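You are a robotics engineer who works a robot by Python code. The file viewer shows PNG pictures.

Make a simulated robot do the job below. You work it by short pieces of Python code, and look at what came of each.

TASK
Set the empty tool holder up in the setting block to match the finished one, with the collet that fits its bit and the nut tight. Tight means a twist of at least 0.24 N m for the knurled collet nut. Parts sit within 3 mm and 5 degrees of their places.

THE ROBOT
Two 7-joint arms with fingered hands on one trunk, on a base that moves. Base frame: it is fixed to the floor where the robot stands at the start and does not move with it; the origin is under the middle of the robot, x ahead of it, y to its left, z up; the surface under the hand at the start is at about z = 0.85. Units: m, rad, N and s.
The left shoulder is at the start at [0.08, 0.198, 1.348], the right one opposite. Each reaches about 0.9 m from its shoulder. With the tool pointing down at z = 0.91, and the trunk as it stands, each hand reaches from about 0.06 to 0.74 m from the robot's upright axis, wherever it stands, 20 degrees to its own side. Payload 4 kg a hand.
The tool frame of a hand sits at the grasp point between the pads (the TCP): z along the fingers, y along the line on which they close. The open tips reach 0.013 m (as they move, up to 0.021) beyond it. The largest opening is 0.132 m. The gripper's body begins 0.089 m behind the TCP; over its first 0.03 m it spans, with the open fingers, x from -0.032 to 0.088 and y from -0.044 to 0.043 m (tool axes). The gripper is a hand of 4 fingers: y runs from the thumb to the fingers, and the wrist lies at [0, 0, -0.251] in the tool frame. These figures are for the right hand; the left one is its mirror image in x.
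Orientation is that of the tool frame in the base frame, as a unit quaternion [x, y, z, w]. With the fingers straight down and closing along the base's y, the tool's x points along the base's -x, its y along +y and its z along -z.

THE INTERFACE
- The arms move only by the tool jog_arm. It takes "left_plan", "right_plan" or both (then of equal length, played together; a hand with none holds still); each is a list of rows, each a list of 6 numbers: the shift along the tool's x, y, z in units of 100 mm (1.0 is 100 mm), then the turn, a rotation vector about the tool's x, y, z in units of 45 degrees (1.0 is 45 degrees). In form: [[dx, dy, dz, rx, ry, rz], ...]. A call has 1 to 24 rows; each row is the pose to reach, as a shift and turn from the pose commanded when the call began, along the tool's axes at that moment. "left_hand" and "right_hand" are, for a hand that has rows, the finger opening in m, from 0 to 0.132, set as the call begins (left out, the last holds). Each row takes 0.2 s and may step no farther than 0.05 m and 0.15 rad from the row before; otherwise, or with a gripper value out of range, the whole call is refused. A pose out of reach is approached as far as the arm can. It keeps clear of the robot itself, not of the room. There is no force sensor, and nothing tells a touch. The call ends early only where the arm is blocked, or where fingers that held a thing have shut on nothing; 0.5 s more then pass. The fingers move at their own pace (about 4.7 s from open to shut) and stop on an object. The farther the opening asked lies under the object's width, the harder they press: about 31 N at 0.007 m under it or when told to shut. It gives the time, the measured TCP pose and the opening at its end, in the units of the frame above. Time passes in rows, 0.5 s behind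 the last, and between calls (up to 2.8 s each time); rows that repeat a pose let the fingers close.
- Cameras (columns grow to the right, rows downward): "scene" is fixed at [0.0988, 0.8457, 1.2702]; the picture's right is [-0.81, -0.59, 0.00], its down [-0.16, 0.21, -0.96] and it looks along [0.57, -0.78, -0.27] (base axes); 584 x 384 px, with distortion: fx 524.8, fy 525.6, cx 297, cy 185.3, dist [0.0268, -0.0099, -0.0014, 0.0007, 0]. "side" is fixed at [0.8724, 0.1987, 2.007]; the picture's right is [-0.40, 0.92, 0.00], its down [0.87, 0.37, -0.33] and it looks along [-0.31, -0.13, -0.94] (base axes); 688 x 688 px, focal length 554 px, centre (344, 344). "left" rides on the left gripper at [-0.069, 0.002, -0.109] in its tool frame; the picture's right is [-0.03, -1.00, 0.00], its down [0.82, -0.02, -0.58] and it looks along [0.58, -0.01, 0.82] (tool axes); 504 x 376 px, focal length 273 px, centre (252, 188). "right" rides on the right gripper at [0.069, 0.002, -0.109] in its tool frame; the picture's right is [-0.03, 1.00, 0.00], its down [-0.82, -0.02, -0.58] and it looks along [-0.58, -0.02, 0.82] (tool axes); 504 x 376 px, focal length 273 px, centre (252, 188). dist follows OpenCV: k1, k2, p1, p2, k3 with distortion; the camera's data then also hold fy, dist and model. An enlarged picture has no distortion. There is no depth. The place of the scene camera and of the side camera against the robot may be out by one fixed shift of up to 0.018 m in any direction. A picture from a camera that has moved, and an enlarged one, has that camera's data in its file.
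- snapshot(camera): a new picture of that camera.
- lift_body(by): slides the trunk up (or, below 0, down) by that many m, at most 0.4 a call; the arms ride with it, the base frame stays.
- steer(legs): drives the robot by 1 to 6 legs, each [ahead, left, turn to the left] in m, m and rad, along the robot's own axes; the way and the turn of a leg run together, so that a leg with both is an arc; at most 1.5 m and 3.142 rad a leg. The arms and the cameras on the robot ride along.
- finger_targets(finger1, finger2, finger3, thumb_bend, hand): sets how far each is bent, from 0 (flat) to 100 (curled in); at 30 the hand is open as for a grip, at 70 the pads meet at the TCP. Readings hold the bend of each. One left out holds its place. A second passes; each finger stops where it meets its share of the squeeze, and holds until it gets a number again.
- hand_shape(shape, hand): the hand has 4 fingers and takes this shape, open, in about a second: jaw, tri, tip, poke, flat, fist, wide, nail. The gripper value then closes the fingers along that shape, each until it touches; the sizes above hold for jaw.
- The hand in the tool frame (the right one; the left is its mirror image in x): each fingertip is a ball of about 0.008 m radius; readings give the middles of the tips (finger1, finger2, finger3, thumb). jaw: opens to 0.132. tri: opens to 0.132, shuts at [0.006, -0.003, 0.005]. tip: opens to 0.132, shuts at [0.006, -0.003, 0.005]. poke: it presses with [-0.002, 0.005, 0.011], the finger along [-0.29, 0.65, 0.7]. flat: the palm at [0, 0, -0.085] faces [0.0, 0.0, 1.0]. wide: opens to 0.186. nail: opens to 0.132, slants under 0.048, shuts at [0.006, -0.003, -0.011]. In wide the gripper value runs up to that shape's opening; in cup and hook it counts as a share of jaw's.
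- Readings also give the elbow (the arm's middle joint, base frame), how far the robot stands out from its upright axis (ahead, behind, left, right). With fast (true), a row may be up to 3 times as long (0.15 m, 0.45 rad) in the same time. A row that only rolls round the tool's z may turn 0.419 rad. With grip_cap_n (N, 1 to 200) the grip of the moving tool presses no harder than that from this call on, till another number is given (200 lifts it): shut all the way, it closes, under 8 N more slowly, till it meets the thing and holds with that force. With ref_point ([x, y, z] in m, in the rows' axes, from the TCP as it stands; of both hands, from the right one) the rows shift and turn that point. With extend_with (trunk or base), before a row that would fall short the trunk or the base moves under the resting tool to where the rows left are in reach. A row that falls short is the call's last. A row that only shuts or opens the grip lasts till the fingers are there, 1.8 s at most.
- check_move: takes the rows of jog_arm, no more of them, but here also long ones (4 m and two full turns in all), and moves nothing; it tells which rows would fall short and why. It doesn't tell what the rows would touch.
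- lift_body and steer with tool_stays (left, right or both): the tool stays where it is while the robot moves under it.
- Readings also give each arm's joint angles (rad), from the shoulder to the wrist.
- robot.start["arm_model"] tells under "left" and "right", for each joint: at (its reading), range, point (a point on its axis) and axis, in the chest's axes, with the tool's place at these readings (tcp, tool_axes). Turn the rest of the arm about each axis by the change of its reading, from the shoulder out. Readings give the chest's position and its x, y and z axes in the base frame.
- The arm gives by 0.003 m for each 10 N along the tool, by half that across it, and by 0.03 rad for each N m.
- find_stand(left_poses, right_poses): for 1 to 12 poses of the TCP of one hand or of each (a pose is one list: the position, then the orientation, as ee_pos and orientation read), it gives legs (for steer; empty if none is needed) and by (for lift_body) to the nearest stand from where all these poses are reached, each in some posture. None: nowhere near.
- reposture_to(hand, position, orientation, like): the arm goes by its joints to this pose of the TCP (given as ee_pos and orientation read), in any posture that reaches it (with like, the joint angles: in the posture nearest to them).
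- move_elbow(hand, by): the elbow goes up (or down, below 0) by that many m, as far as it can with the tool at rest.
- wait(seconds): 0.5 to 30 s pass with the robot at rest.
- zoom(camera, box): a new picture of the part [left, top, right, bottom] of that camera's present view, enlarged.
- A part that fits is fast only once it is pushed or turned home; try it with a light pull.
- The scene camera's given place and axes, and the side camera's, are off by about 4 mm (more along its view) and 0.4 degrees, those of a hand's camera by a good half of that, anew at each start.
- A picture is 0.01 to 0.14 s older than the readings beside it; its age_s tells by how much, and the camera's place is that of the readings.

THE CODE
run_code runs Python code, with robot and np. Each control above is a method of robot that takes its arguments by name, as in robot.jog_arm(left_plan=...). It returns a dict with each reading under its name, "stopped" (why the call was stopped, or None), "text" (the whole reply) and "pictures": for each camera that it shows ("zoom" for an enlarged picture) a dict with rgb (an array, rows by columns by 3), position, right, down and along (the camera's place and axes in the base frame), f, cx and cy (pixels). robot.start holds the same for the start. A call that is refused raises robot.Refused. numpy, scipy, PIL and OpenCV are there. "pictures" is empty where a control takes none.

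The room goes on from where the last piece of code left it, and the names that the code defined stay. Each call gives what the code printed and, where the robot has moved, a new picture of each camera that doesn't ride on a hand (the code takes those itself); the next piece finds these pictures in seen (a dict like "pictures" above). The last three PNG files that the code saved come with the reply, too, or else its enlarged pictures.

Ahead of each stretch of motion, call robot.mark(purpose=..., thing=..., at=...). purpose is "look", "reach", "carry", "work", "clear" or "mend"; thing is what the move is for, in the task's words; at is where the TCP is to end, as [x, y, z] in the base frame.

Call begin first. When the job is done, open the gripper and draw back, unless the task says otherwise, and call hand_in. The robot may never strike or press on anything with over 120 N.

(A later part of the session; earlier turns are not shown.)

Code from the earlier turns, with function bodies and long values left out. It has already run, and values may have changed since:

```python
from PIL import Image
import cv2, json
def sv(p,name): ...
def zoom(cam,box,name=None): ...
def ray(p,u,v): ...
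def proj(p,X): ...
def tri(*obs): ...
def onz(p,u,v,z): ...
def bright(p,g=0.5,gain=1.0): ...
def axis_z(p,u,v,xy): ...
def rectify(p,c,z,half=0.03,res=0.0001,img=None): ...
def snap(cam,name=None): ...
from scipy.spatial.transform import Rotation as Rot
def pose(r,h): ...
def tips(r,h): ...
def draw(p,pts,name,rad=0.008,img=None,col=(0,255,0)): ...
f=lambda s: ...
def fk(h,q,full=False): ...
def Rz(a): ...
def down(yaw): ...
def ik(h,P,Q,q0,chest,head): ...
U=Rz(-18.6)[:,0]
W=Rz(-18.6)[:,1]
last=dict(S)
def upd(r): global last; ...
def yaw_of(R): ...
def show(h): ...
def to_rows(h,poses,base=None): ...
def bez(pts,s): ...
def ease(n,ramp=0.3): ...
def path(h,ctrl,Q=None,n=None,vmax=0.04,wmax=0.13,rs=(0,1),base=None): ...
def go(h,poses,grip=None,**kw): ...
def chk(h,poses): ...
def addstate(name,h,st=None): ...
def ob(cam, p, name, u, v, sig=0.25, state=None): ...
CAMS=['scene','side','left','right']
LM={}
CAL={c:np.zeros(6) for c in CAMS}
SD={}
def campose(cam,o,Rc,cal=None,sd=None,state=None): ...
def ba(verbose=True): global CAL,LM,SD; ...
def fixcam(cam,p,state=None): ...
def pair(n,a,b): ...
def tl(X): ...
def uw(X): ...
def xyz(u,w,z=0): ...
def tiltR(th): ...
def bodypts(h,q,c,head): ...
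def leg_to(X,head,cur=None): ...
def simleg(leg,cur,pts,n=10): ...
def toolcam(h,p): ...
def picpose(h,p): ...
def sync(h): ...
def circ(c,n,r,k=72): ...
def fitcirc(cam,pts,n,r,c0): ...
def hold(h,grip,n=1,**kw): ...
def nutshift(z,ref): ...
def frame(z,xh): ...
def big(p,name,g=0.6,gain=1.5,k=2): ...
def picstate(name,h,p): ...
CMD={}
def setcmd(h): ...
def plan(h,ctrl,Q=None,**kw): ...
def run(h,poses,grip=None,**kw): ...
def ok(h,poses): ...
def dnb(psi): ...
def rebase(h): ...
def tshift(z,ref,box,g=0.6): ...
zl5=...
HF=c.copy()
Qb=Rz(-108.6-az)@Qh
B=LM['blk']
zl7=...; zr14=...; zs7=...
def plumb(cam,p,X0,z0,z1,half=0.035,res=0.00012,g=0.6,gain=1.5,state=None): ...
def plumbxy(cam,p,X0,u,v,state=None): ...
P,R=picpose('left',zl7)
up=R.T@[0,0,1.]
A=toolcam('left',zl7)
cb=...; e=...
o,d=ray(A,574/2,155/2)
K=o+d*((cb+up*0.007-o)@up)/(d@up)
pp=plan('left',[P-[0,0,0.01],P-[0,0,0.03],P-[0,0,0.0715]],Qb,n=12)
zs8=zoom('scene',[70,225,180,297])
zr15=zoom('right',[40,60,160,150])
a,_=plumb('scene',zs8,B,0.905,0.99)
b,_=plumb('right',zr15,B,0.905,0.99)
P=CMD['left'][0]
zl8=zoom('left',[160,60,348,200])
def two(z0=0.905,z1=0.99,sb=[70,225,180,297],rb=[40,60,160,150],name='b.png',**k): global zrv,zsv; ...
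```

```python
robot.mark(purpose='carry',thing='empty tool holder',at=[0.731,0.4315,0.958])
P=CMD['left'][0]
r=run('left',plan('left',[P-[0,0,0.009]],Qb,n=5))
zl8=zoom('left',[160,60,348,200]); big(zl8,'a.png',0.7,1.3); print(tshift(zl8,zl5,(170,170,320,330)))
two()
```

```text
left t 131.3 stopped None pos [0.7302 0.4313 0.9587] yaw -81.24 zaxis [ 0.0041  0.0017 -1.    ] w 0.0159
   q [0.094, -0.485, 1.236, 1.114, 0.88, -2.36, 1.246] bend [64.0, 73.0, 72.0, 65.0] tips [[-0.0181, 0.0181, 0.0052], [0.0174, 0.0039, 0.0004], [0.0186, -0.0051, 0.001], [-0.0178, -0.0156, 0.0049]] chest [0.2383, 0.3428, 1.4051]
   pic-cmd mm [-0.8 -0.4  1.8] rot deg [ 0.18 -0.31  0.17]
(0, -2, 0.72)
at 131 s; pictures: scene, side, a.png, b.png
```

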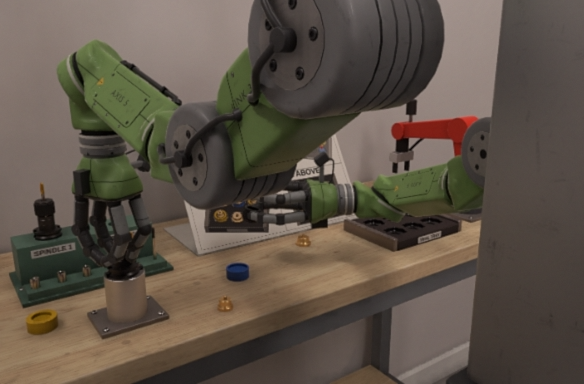

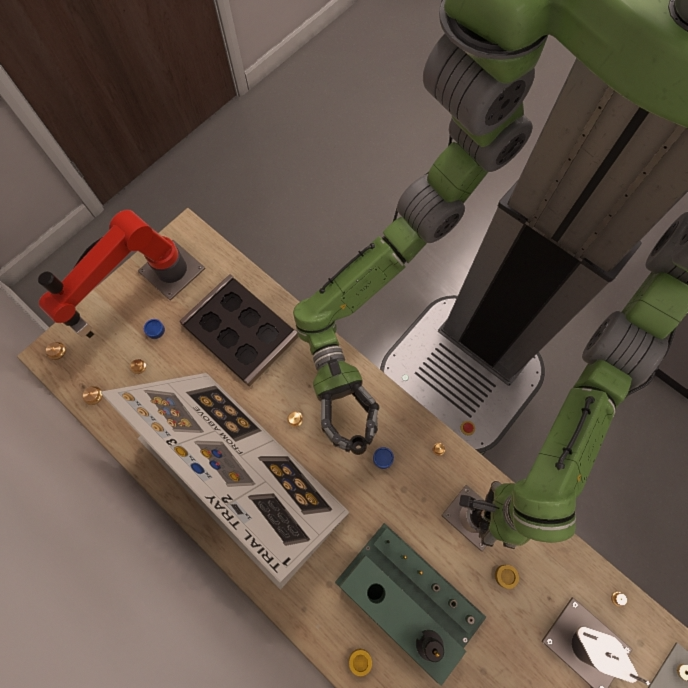

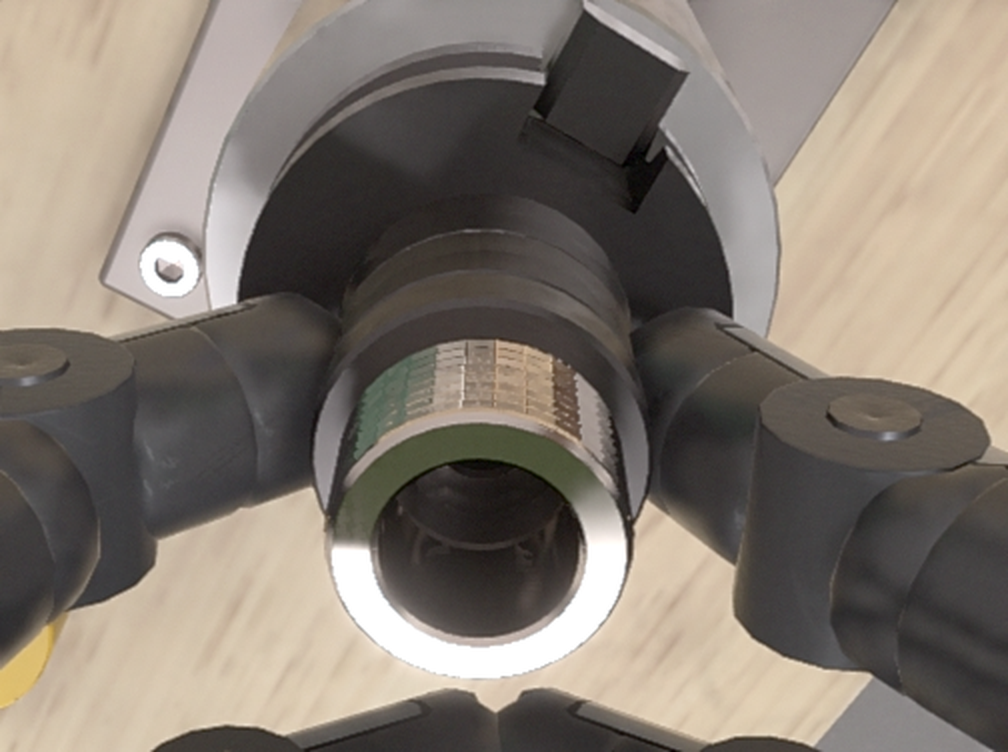

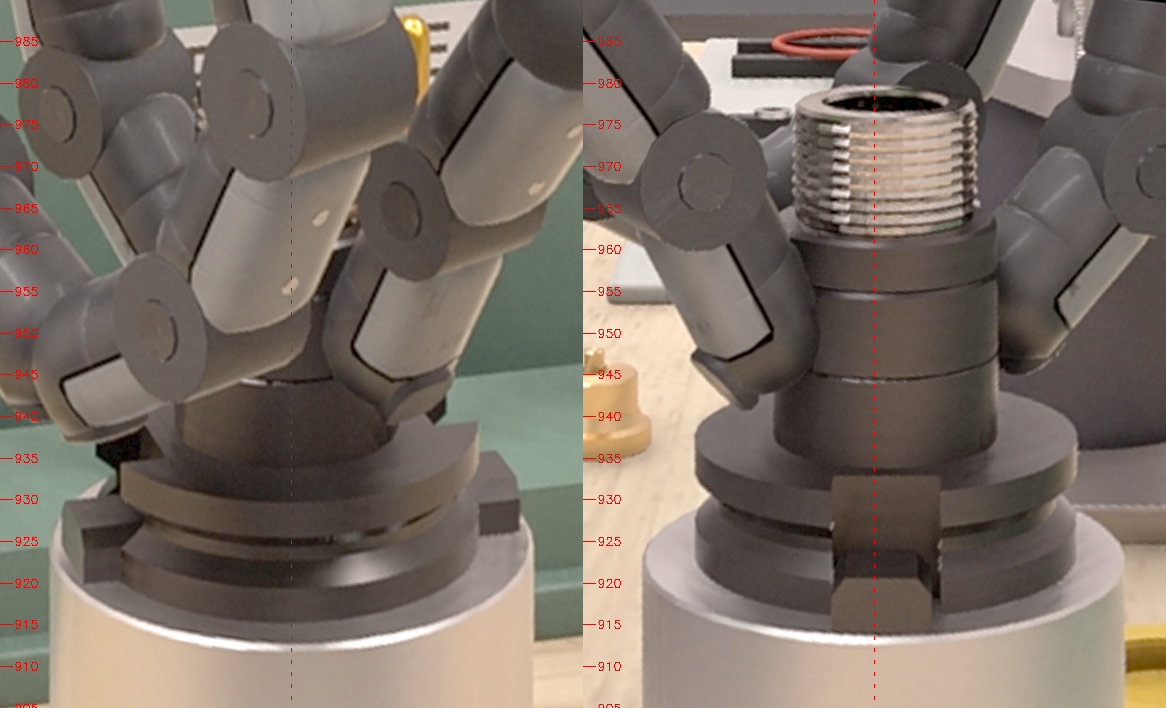

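```python
robot.mark(purpose='clear',thing='empty tool holder',at=[0.731,0.4315,1.0])
P=CMD['left'][0]
r=run('left',[(P+[0,0,0.002],Qb)]*3,grip=0.038)
C=LM['col_a']; Qc=dnb(-27); PIN=np.array([-0.018,0.0005,0.005])
TC=np.array([C[0],C[1],0.8815])-Qc@PIN
P=CMD['left'][0]
pp=plan('left',[P+[0,0,0.045],P+[0,0,0.06],P*0.5+TC*0.5+[0,0,0.09],[TC[0],TC[1],1.01],[TC[0],TC[1],0.97],[TC[0],TC[1],0.925]],Qc,n=16,rs=(0.15,0.8))
print([uw(p+Qq@PIN).round(3) for p,Qq in pp])
if last['left_gripper_width']>0.032 and ok('left',pp):
    robot.mark(purpose='reach',thing='collet that fits the bit',at=[float(v) for v in TC])
    r=run('left',pp)
    zl9=zoom('left',[160,40,348,180]); big(zl9,'a.png',0.7,1.3)
    two()
    zl9b=zoom('left',[210,75,294,138]); big(zl9b,'c.png',0.7,1.3)
```

```text
left t 132.5 stopped None pos [0.7298 0.4314 0.9589] yaw -81.24 zaxis [ 0.0028  0.0002 -1.    ] w 0.0358
   q [0.096, -0.489, 1.237, 1.114, 0.881, -2.36, 1.246] bend [58.0, 64.0, 63.0, 59.0] tips [[-0.0176, 0.0287, 0.0052], [0.0181, 0.02, 0.0034], [0.018, -0.0199, 0.004], [-0.0177, -0.0258, 0.005]] chest [0.2383, 0.3428, 1.405]
   pic-cmd mm [-1.3 -0.3 -0. ] rot deg [ 0.1  -0.24  0.18]
[array([0.565, 0.626, 0.957]), array([0.565, 0.626, 0.963]), array([0.566, 0.626, 0.974]), array([0.57 , 0.627, 0.988]), array([0.586, 0.629, 0.999]), array([0.607, 0.631, 1.003]), array([0.628, 0.634, 1.003]), array([0.649, 0.637, 1.   ]), array([0.67 , 0.64 , 0.994]), array([0.688, 0.643, 0.985]), array([0.704, 0.645, 0.971]), array([0.711, 0.647, 0.954]), array([0.714, 0.647, 0.939]), array([0.714, 0.647, 0.928]), array([0.714, 0.647, 0.922]), array([0.714, 0.647, 0.92 ])]
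every row is in reach
left fingertips at the last pose, as now bent (base frame): [[0.903, 0.405, 0.92], [0.872, 0.425, 0.922], [0.843, 0.397, 0.921], [0.863, 0.366, 0.92]]
left t 136.0 stopped None pos [0.8695 0.3983 0.925 ] yaw -45.80 zaxis [ 0.0018 -0.0008 -1.    ] w 0.0383
   q [0.089, 0.209, 0.876, 0.564, 0.67, -2.018, 1.66] bend [58.0, 59.0, 59.0, 58.0] tips [[-0.0183, 0.0274, 0.005], [0.0183, 0.0267, 0.0065], [0.0179, -0.0275, 0.0046], [-0.0185, -0.0272, 0.0057]] chest [0.2392, 0.3439, 1.4005]
   pic-cmd mm [0.3 0.3 0.2] rot deg [ 0.19 -0.06 -0.05]
at 136 s; pictures: scene, side, a.png, b.png, c.png
```

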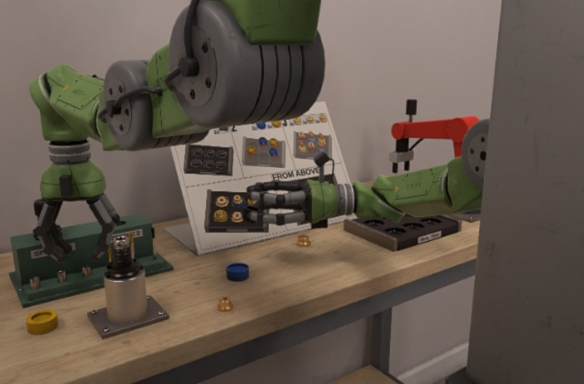

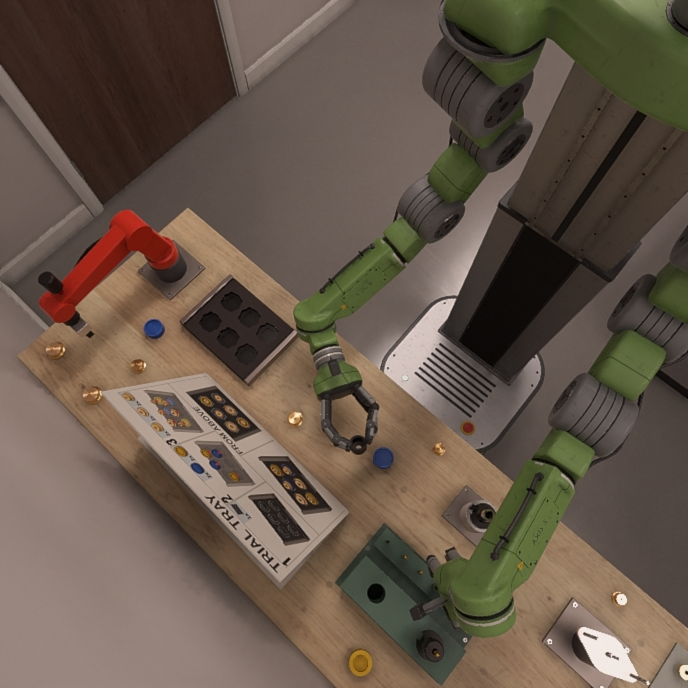

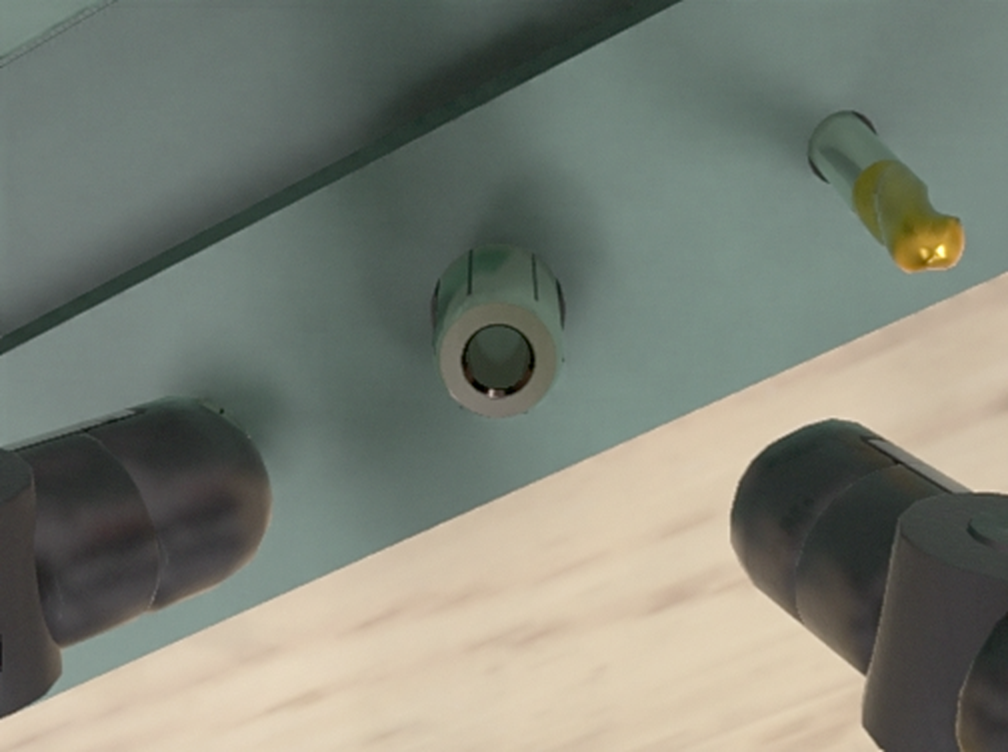

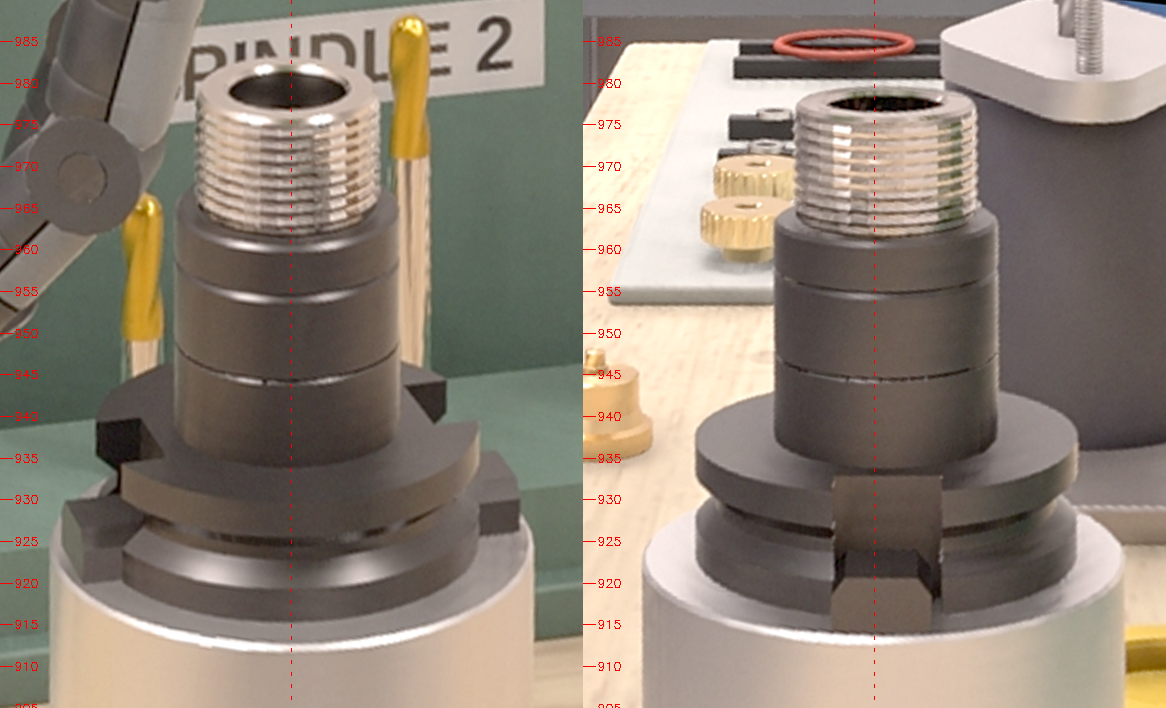

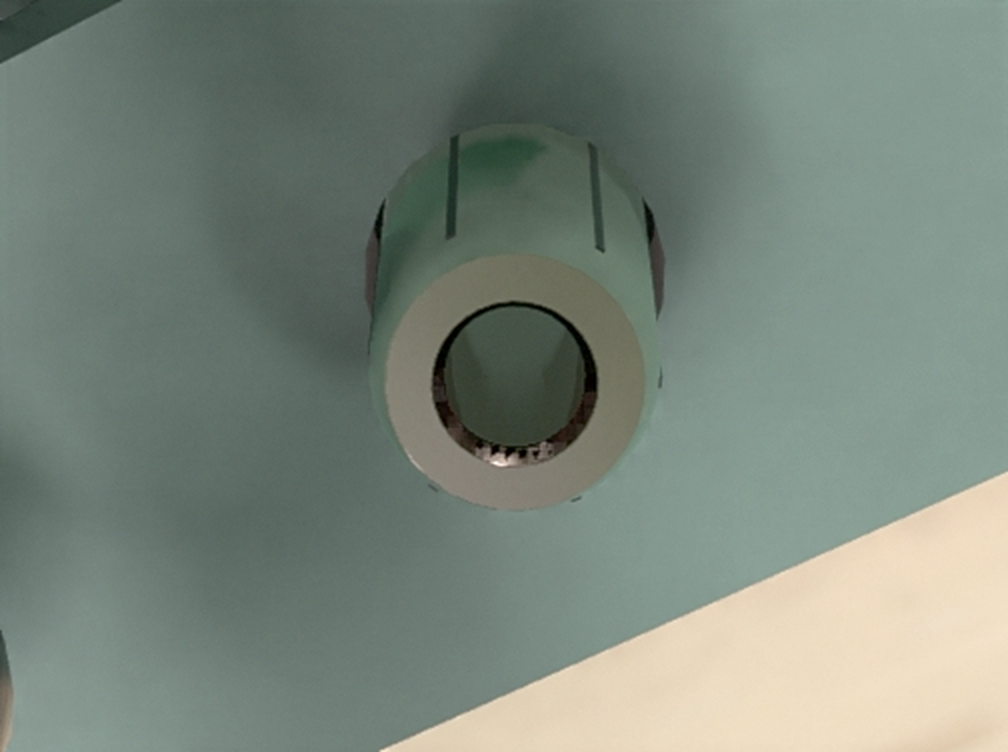

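```python
picstate('L3','left',zl9b); ob('left',zl9b,'col_a',515/2,383/2,0.15,'L3'); ob('left',zl9,'bit_s',931/2,246/2,0.4,'L3'); ob('left',zl9,'hole_s',844/2,148/2,0.4,'L3')
for i,uv in ((0,(174,491)),(3,(828,513))): ob('left',zl9,('L3',i),uv[0]/2,uv[1]/2,1.0,'L3')
ba(False); print({c:(CAL[c]*1000).round(1) for c in CAMS},(SD['L3']*1000).round(1),LM['col_a'],LM['hole_s'],LM['blk'])
def intool(z,u,v,zw,h='left'):
    P,R=picpose(h,z); up=R.T@[0,0,1.]; o,d=ray(toolcam(h,z),u,v); X=o+d*((zw-P[2])-o@up)/(d@up); return X,P+R@X
X,Xw=intool(zl9b,515/2,383/2,LM['col_a'][2]); print(X,Xw)
PIN=np.array([-0.018,0.0,0.005])
d=Qc@(X-PIN); d[2]=0.8815+0.005-picpose('left',zl9b)[0][2]; print(d)
P=CMD['left'][0]
r=run('left',plan('left',[P+d*[1,1,0.3],P+d],Qc,n=8),grip=0.024)
zl10=zoom('left',[196,95,308,179]); draw(toolcam('left',zl10),np.array(last['left_fingertips']),'a.png')
zs10=zoom('scene',[40,235,130,295]); big(zs10,'b.png')
```

```text
{'scene': array([-4.8, 14.1,  3.8,  5.6,  5.9,  0.6]), 'side': array([-0.3,  7.9,  8.1,  2.9, -2.2,  2.6]), 'left': array([-0.4, -0.7, -0.1,  0.2,  0.3, -1.1]), 'right': array([-0.9, -1.1,  2. ,  1.2, -0.4,  0.2])} [-0.   0.2  0.   0.2 -0.1 -0.1] [0.8839 0.385  0.8859] [0.8711 0.3468 0.8709] [0.7356 0.4139 0.9243]
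[-0.0188  0.0001  0.0392] [0.8839 0.3848 0.8859]
[ 0.0007 -0.0005 -0.0387]
left t 138.1 stopped None pos [0.8713 0.3985 0.8857] yaw -45.80 zaxis [ 0.0018 -0.0008 -1.    ] w 0.024
   q [0.089, 0.255, 0.756, 0.543, 0.6, -1.878, 1.588] bend [63.0, 63.0, 63.0, 63.0] tips [[-0.0179, 0.0191, 0.0057], [0.0185, 0.0196, 0.0053], [0.0182, -0.0186, 0.0049], [-0.0181, -0.0206, 0.0056]] chest [0.2391, 0.344, 1.4005]
   pic-cmd mm [-0.   1.7 -0. ] rot deg [ 0.19 -0.12 -0.01]
at 138 s; pictures: scene, side, a.png, b.png
```

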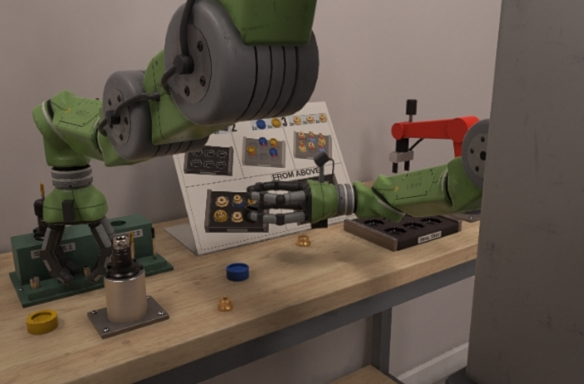

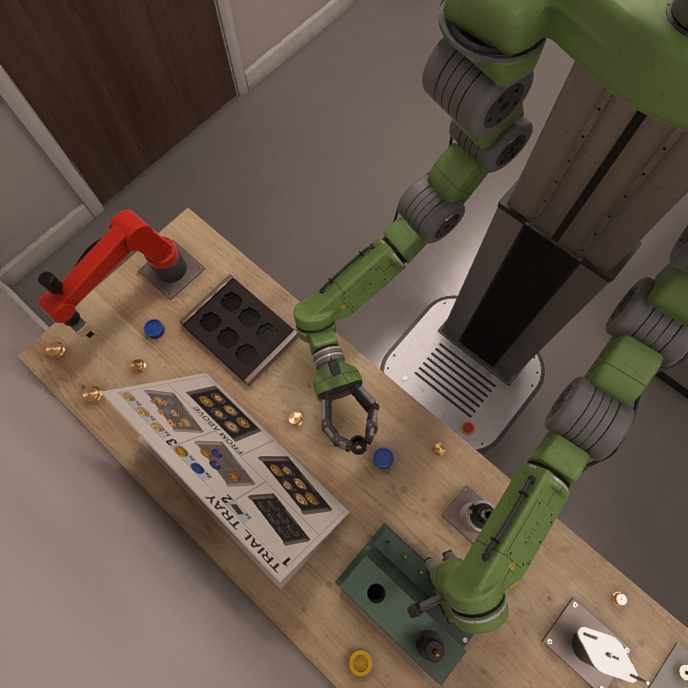

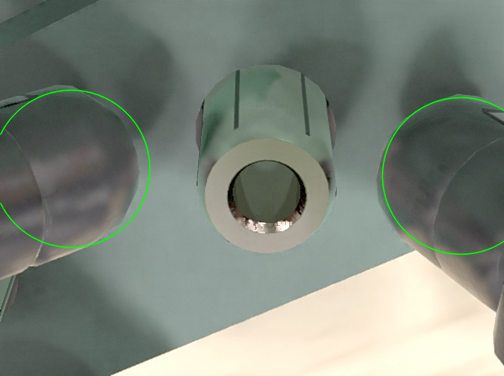

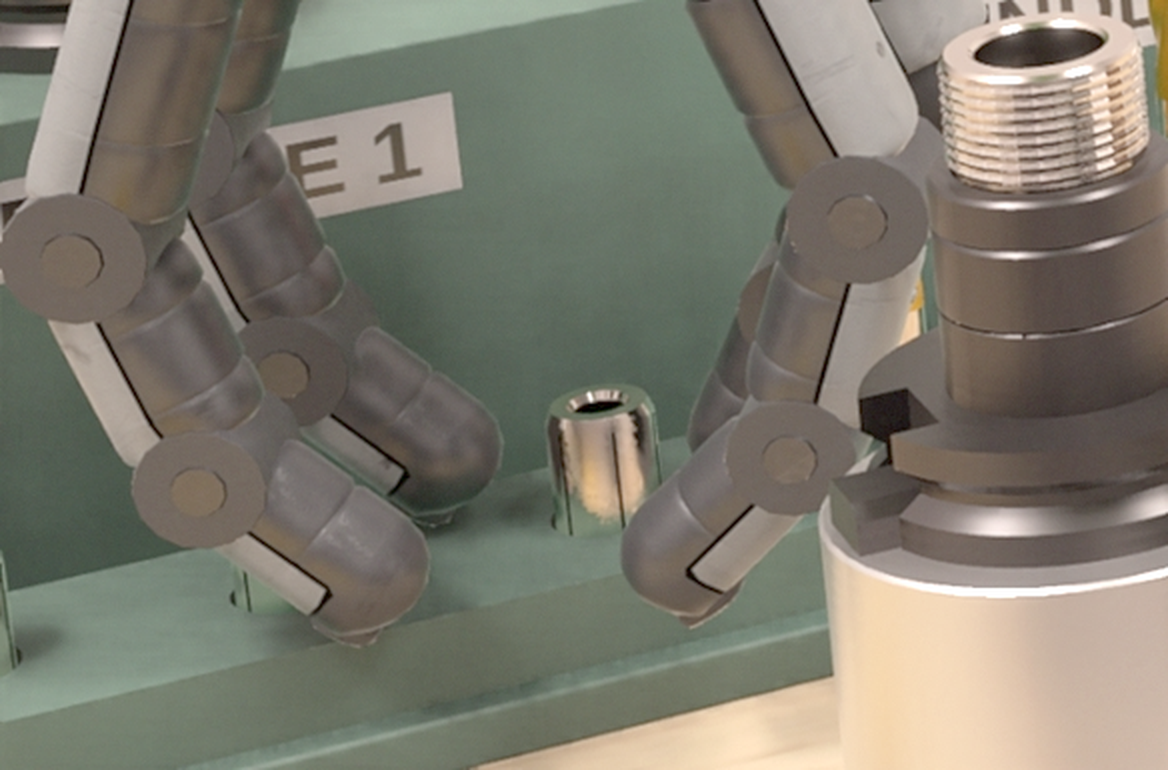

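```python
P=CMD['left'][0]+Qc@np.array([0.0003,-0.0008,0])
r=run('left',[(P,Qc)]*5,grip=0.0,grip_cap_n=14)
zl11=zoom('left',[196,95,308,179]); big(zl11,'a.png')
zs10=zoom('scene',[40,235,130,295]); big(zs10,'b.png')
```

```text
left t 140.4 stopped None pos [0.8697 0.3969 0.8865] yaw -45.80 zaxis [ 0.0018 -0.0008 -1.    ] w 0.0067
   q [0.087, 0.253, 0.757, 0.545, 0.6, -1.88, 1.59] bend [69.0, 71.0, 72.0, 66.0] tips [[-0.0183, 0.0106, 0.0052], [0.0179, 0.0063, 0.0044], [0.0184, -0.0041, 0.0048], [-0.0188, -0.0117, 0.0034]] chest [0.2392, 0.3439, 1.4005]
   pic-cmd mm [ 0.5  0.6 -0.3] rot deg [ 0.06 -0.21 -0.02]
at 140 s; pictures: scene, side, a.png, b.png
```

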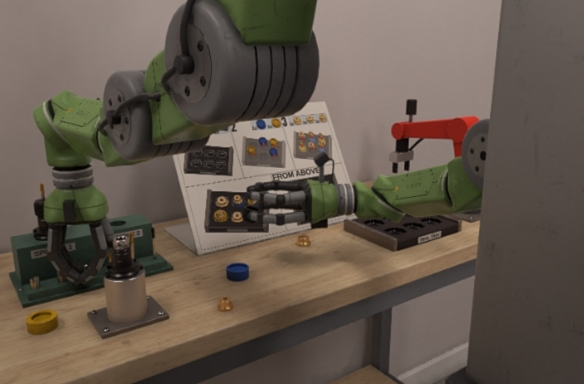

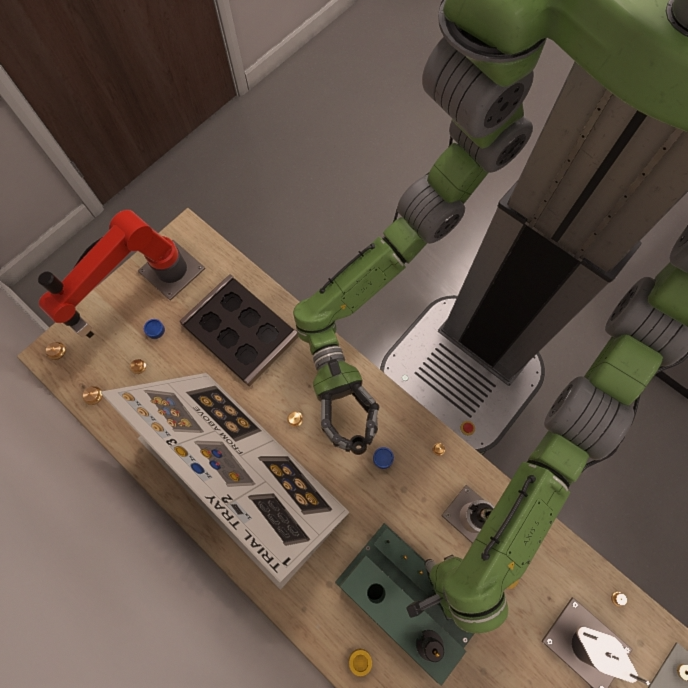

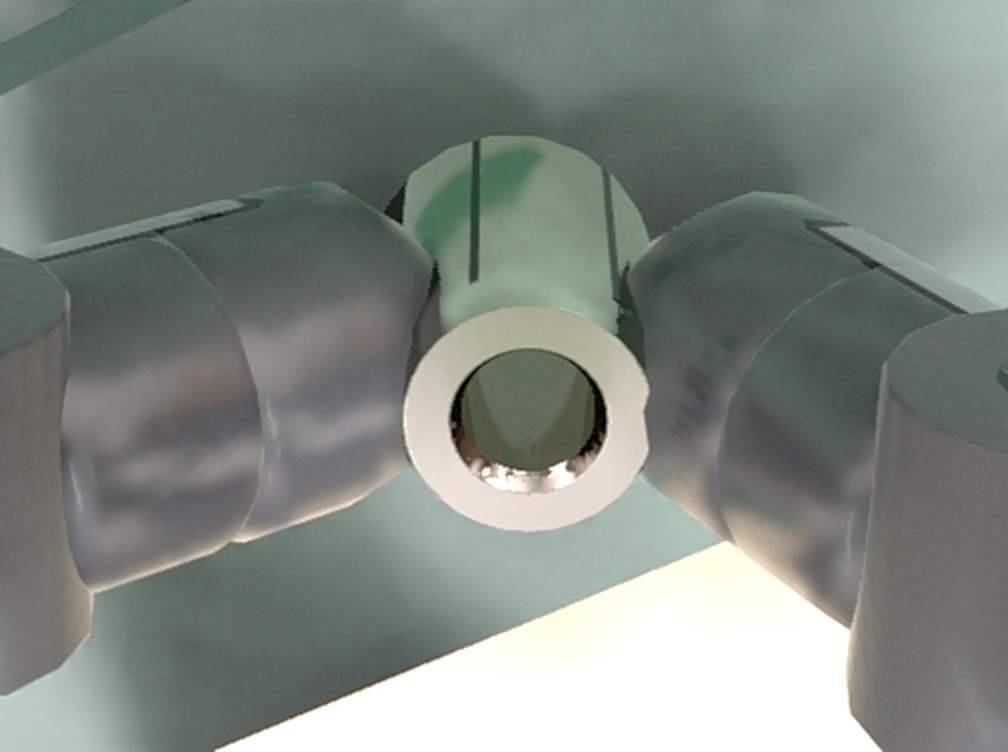

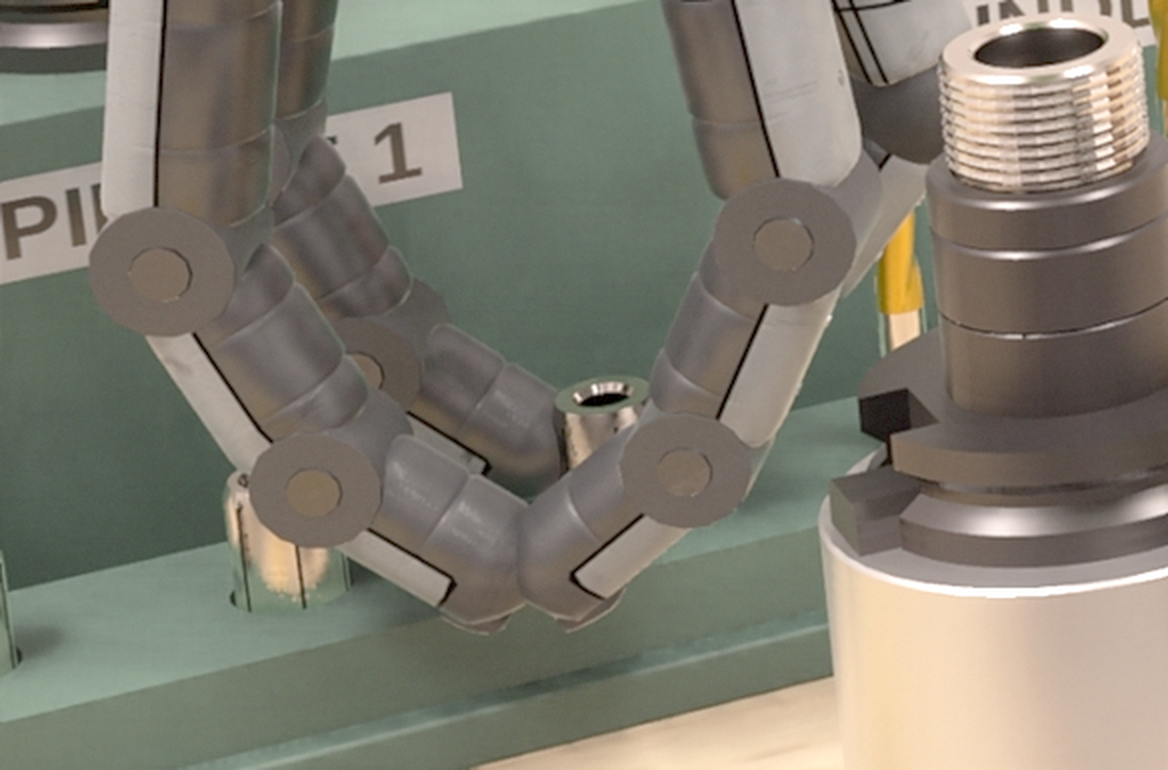

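```python
B=LM['blk']; HT=np.array([B[0],B[1],0.9785])+0.0003*W
Qi=dnb(-62); CP=np.array([-0.018,-0.0003,0.005])
TI=HT-Qi@CP; TI[2]=1.016
robot.mark(purpose='carry',thing='collet that fits the bit',at=[float(TI[0]),float(TI[1]),0.992])
P=CMD['left'][0]
r=run('left',plan('left',[P+[0,0,0.025]],Qc,n=5))
zl12=zoom('left',[196,95,308,179]); s=tshift(zl12,zl11,(200,145,330,270)); print(s); big(zl12,'a.png')
if not r['stopped'] and abs(s[1])<15 and abs(s[0])<15 and s[2]>0.6:
    P=CMD['left'][0]
    pp=plan('left',[P+[0,0,0.07],P+[0,0,0.12],P*0.5+TI*0.5+[0,0,0.08],TI+[0,0,0.025],TI+[0,0,0.015],TI],Qi,n=16,rs=(0.2,0.9))
    print([uw(p+Qq@PIN).round(3) for p,Qq in pp])
    if ok('left',pp):
        r=run('left',pp)
        zl13=zoom('left',[196,80,308,164]); big(zl13,'a.png')
        two(0.96,1.03,sb=[75,205,165,265],rb=[45,35,145,110],half=0.03,res=0.0001)
```

```text
left t 141.7 stopped None pos [0.8693 0.3982 0.9112] yaw -45.80 zaxis [ 0.0037 -0.0016 -1.    ] w 0.0067
   q [0.087, 0.213, 0.846, 0.553, 0.644, -1.963, 1.634] bend [69.0, 71.0, 72.0, 66.0] tips [[-0.0183, 0.0106, 0.0052], [0.0179, 0.0063, 0.0044], [0.0184, -0.0041, 0.0048], [-0.0188, -0.0117, 0.0034]] chest [0.2392, 0.3439, 1.4005]
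   pic-cmd mm [-1.   0.5 -0.1] rot deg [ 0.14 -0.09  0.03]
(0, 0, 0.81)
[array([0.714, 0.646, 0.908]), array([0.714, 0.646, 0.915]), array([0.714, 0.646, 0.926]), array([0.713, 0.645, 0.941]), array([0.71 , 0.645, 0.961]), array([0.703, 0.643, 0.981]), array([0.691, 0.641, 0.998]), array([0.674, 0.639, 1.012]), array([0.654, 0.636, 1.021]), array([0.633, 0.634, 1.027]), array([0.611, 0.632, 1.03 ]), array([0.591, 0.63 , 1.029]), array([0.575, 0.628, 1.026]), array([0.567, 0.627, 1.02 ]), array([0.565, 0.627, 1.013]), array([0.565, 0.627, 1.011])]
every row is in reach
left fingertips at the last pose, as now bent (base frame): [[0.746, 0.416, 1.011], [0.735, 0.451, 1.012], [0.726, 0.449, 1.011], [0.724, 0.412, 1.012]]
left t 145.3 stopped None pos [0.7335 0.4333 1.016 ] yaw -80.43 zaxis [ 0.0002 -0.0028 -1.    ] w 0.0059
   q [0.101, -0.538, 1.475, 1.019, 1.033, -2.559, 1.401] bend [68.0, 71.0, 72.0, 67.0] tips [[-0.0185, 0.0119, 0.0072], [0.0179, 0.0063, 0.0044], [0.0184, -0.0041, 0.0048], [-0.019, -0.0103, 0.004]] chest [0.2384, 0.3427, 1.4003]
   pic-cmd mm [-0.1  0.3 -0.5] rot deg [0.06 0.02 0.28]
at 145 s; pictures: scene, side, a.png, b.png
```

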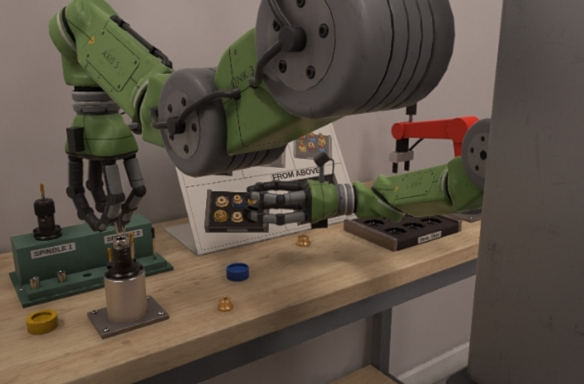

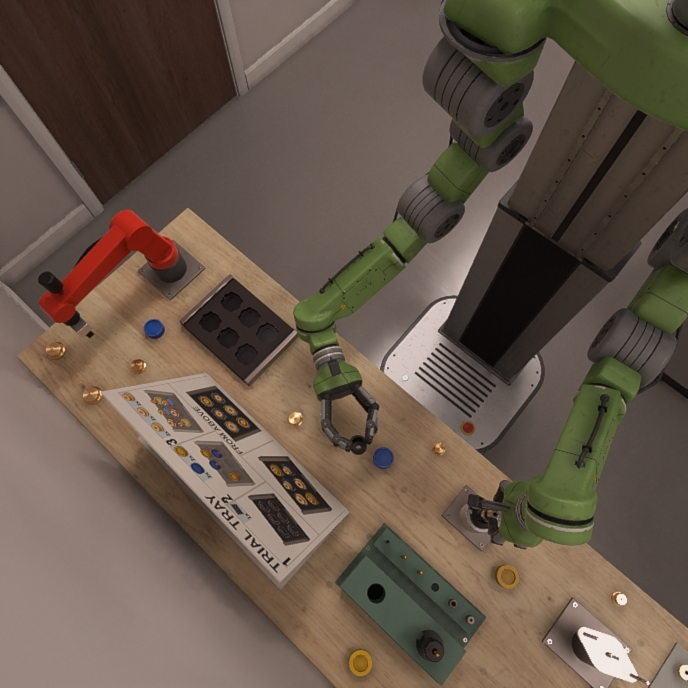

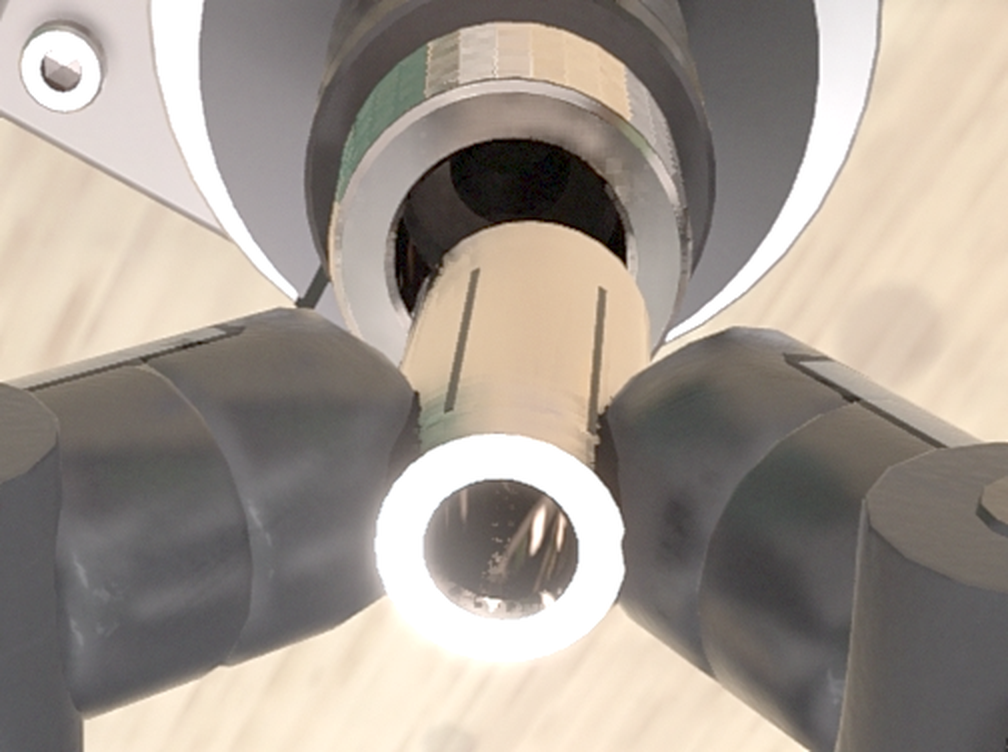

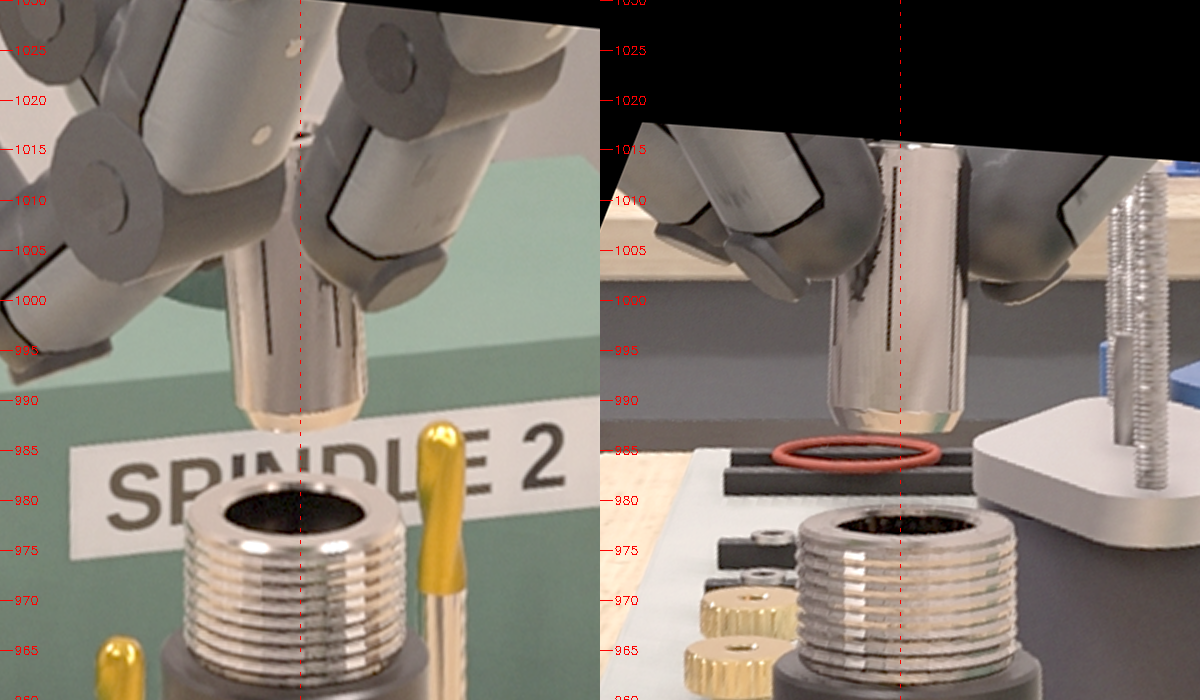

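```python
def hvec(a,b):
    _,r1=plumb('scene',zsv,B,0.97,0.971);_,r2=plumb('right',zrv,B,0.97,0.971)
    return np.r_[np.linalg.solve(np.array([r1[:2],r2[:2]]),[a,b]),0]
def align(off,tilt,pivot,dz):
    # off: mm of the part's end relative to target in (scene,right) views; tilt: deg, end toward picture right
    P,Qq=CMD['left']; t=hvec(*np.tan(np.radians(tilt)))+[0,0,-1.]; t/=np.linalg.norm(t)
    ax=np.cross(t,[0,0,-1.]); dR=Rot.from_rotvec(ax/np.linalg.norm(ax)*np.arcsin(np.linalg.norm(ax))).as_matrix() if np.linalg.norm(ax)>1e-9 else np.eye(3)
    return pivot+dR@(P-pivot)-hvec(*off)/1000+[0,0,dz], dR@Qq
P1,Q1=align((0.8,-1.0),(3.7,-1.6),np.array([B[0],B[1],0.988]),-0.007)
r=run('left',plan('left',[P1],Q1,n=4))
zl13=zoom('left',[196,80,308,164]); big(zl13,'a.png',0.8,1.1)
two(0.96,1.03,sb=[75,205,165,265],rb=[45,28,145,103],half=0.03,res=0.0001)
```

```text
left t 146.4 stopped None pos [0.733  0.4292 1.0102] yaw -80.44 zaxis [ 0.0485  0.048  -0.9977] w 0.0059
   q [0.056, -0.553, 1.419, 1.101, 0.927, -2.506, 1.382] bend [68.0, 71.0, 72.0, 67.0] tips [[-0.0185, 0.0119, 0.0072], [0.0179, 0.0063, 0.0044], [0.0184, -0.0041, 0.0048], [-0.019, -0.0103, 0.004]] chest [0.2384, 0.3428, 1.4003]
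   pic-cmd mm [ 0.9  0.7 -1.2] rot deg [ 0.2  -0.05  0.22]
at 146 s; pictures: scene, side, a.png, b.png
```

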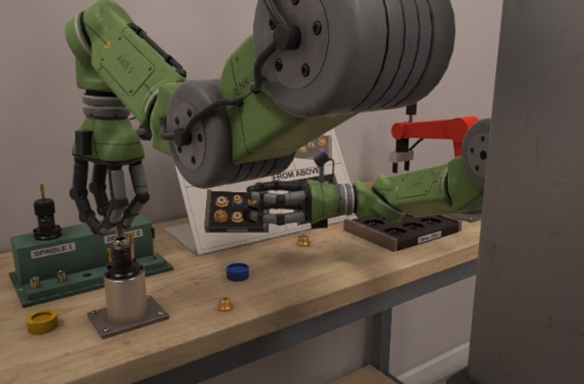

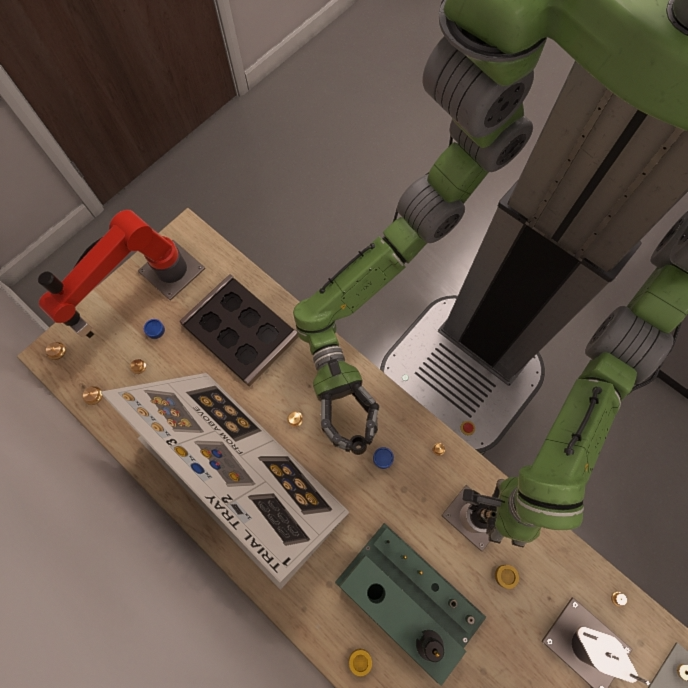

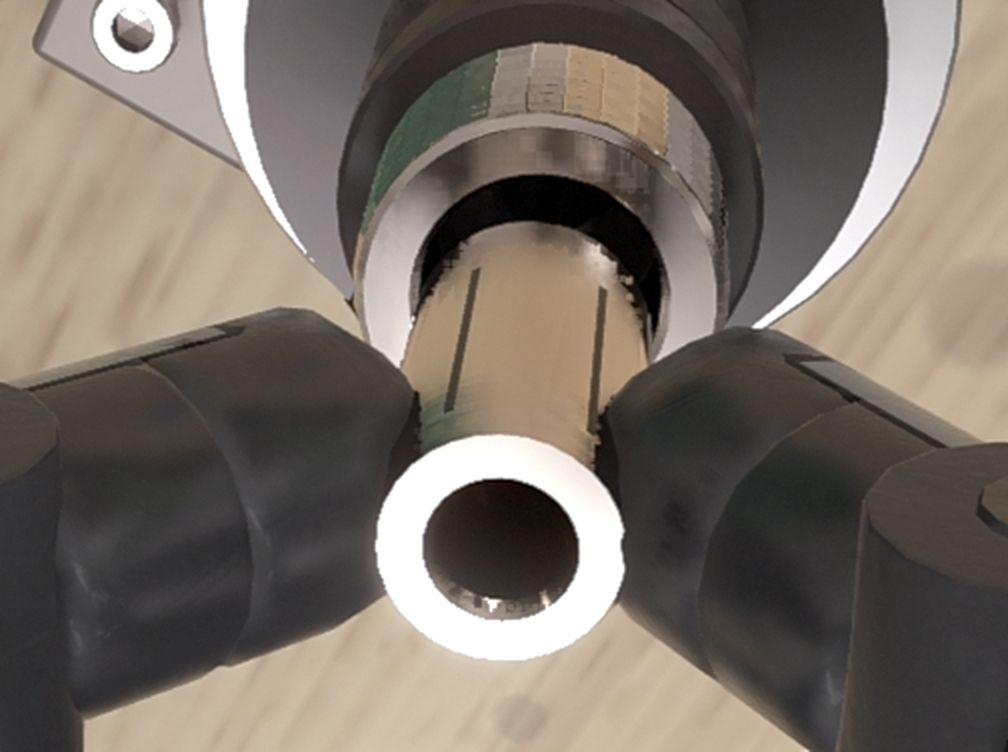

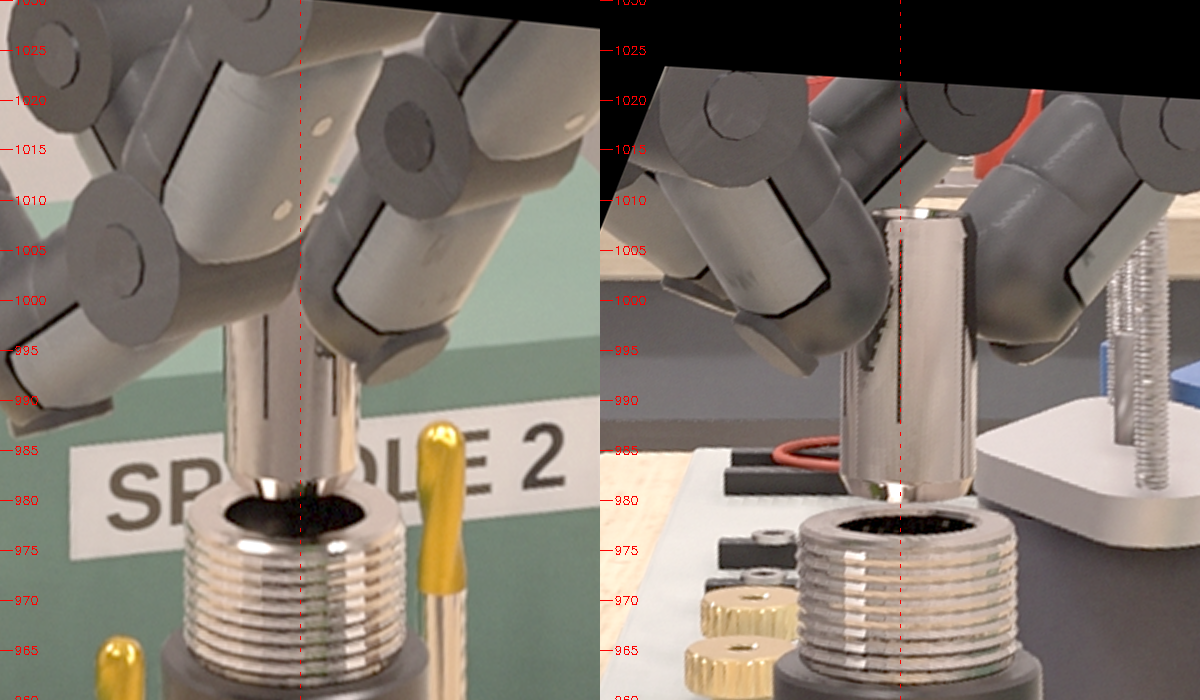

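```python
P,Qq=CMD['left']; P=P-hvec(-0.2,0)/1000
r=run('left',plan('left',[P-[0,0,0.002],P-[0,0,0.018]],Qq,n=8))
zl13=zoom('left',[196,80,308,164]); big(zl13,'a.png',0.8,1.1)
two(0.96,1.02,sb=[75,205,165,265],rb=[45,28,145,103],half=0.03,res=0.0001)
```

```text
left t 148.1 stopped None pos [0.7321 0.4295 0.9942] yaw -80.51 zaxis [ 0.0498  0.0495 -0.9975] w 0.0059
   q [0.054, -0.543, 1.36, 1.122, 0.883, -2.447, 1.34] bend [68.0, 71.0, 72.0, 67.0] tips [[-0.0184, 0.0127, 0.0052], [0.0179, 0.0063, 0.0044], [0.0184, -0.0041, 0.0048], [-0.019, -0.0103, 0.004]] chest [0.2379, 0.3429, 1.4004]
   pic-cmd mm [-0.5  0.7  1.1] rot deg [ 0.19 -0.25  0.19]
at 148 s; pictures: scene, side, a.png, b.png
```

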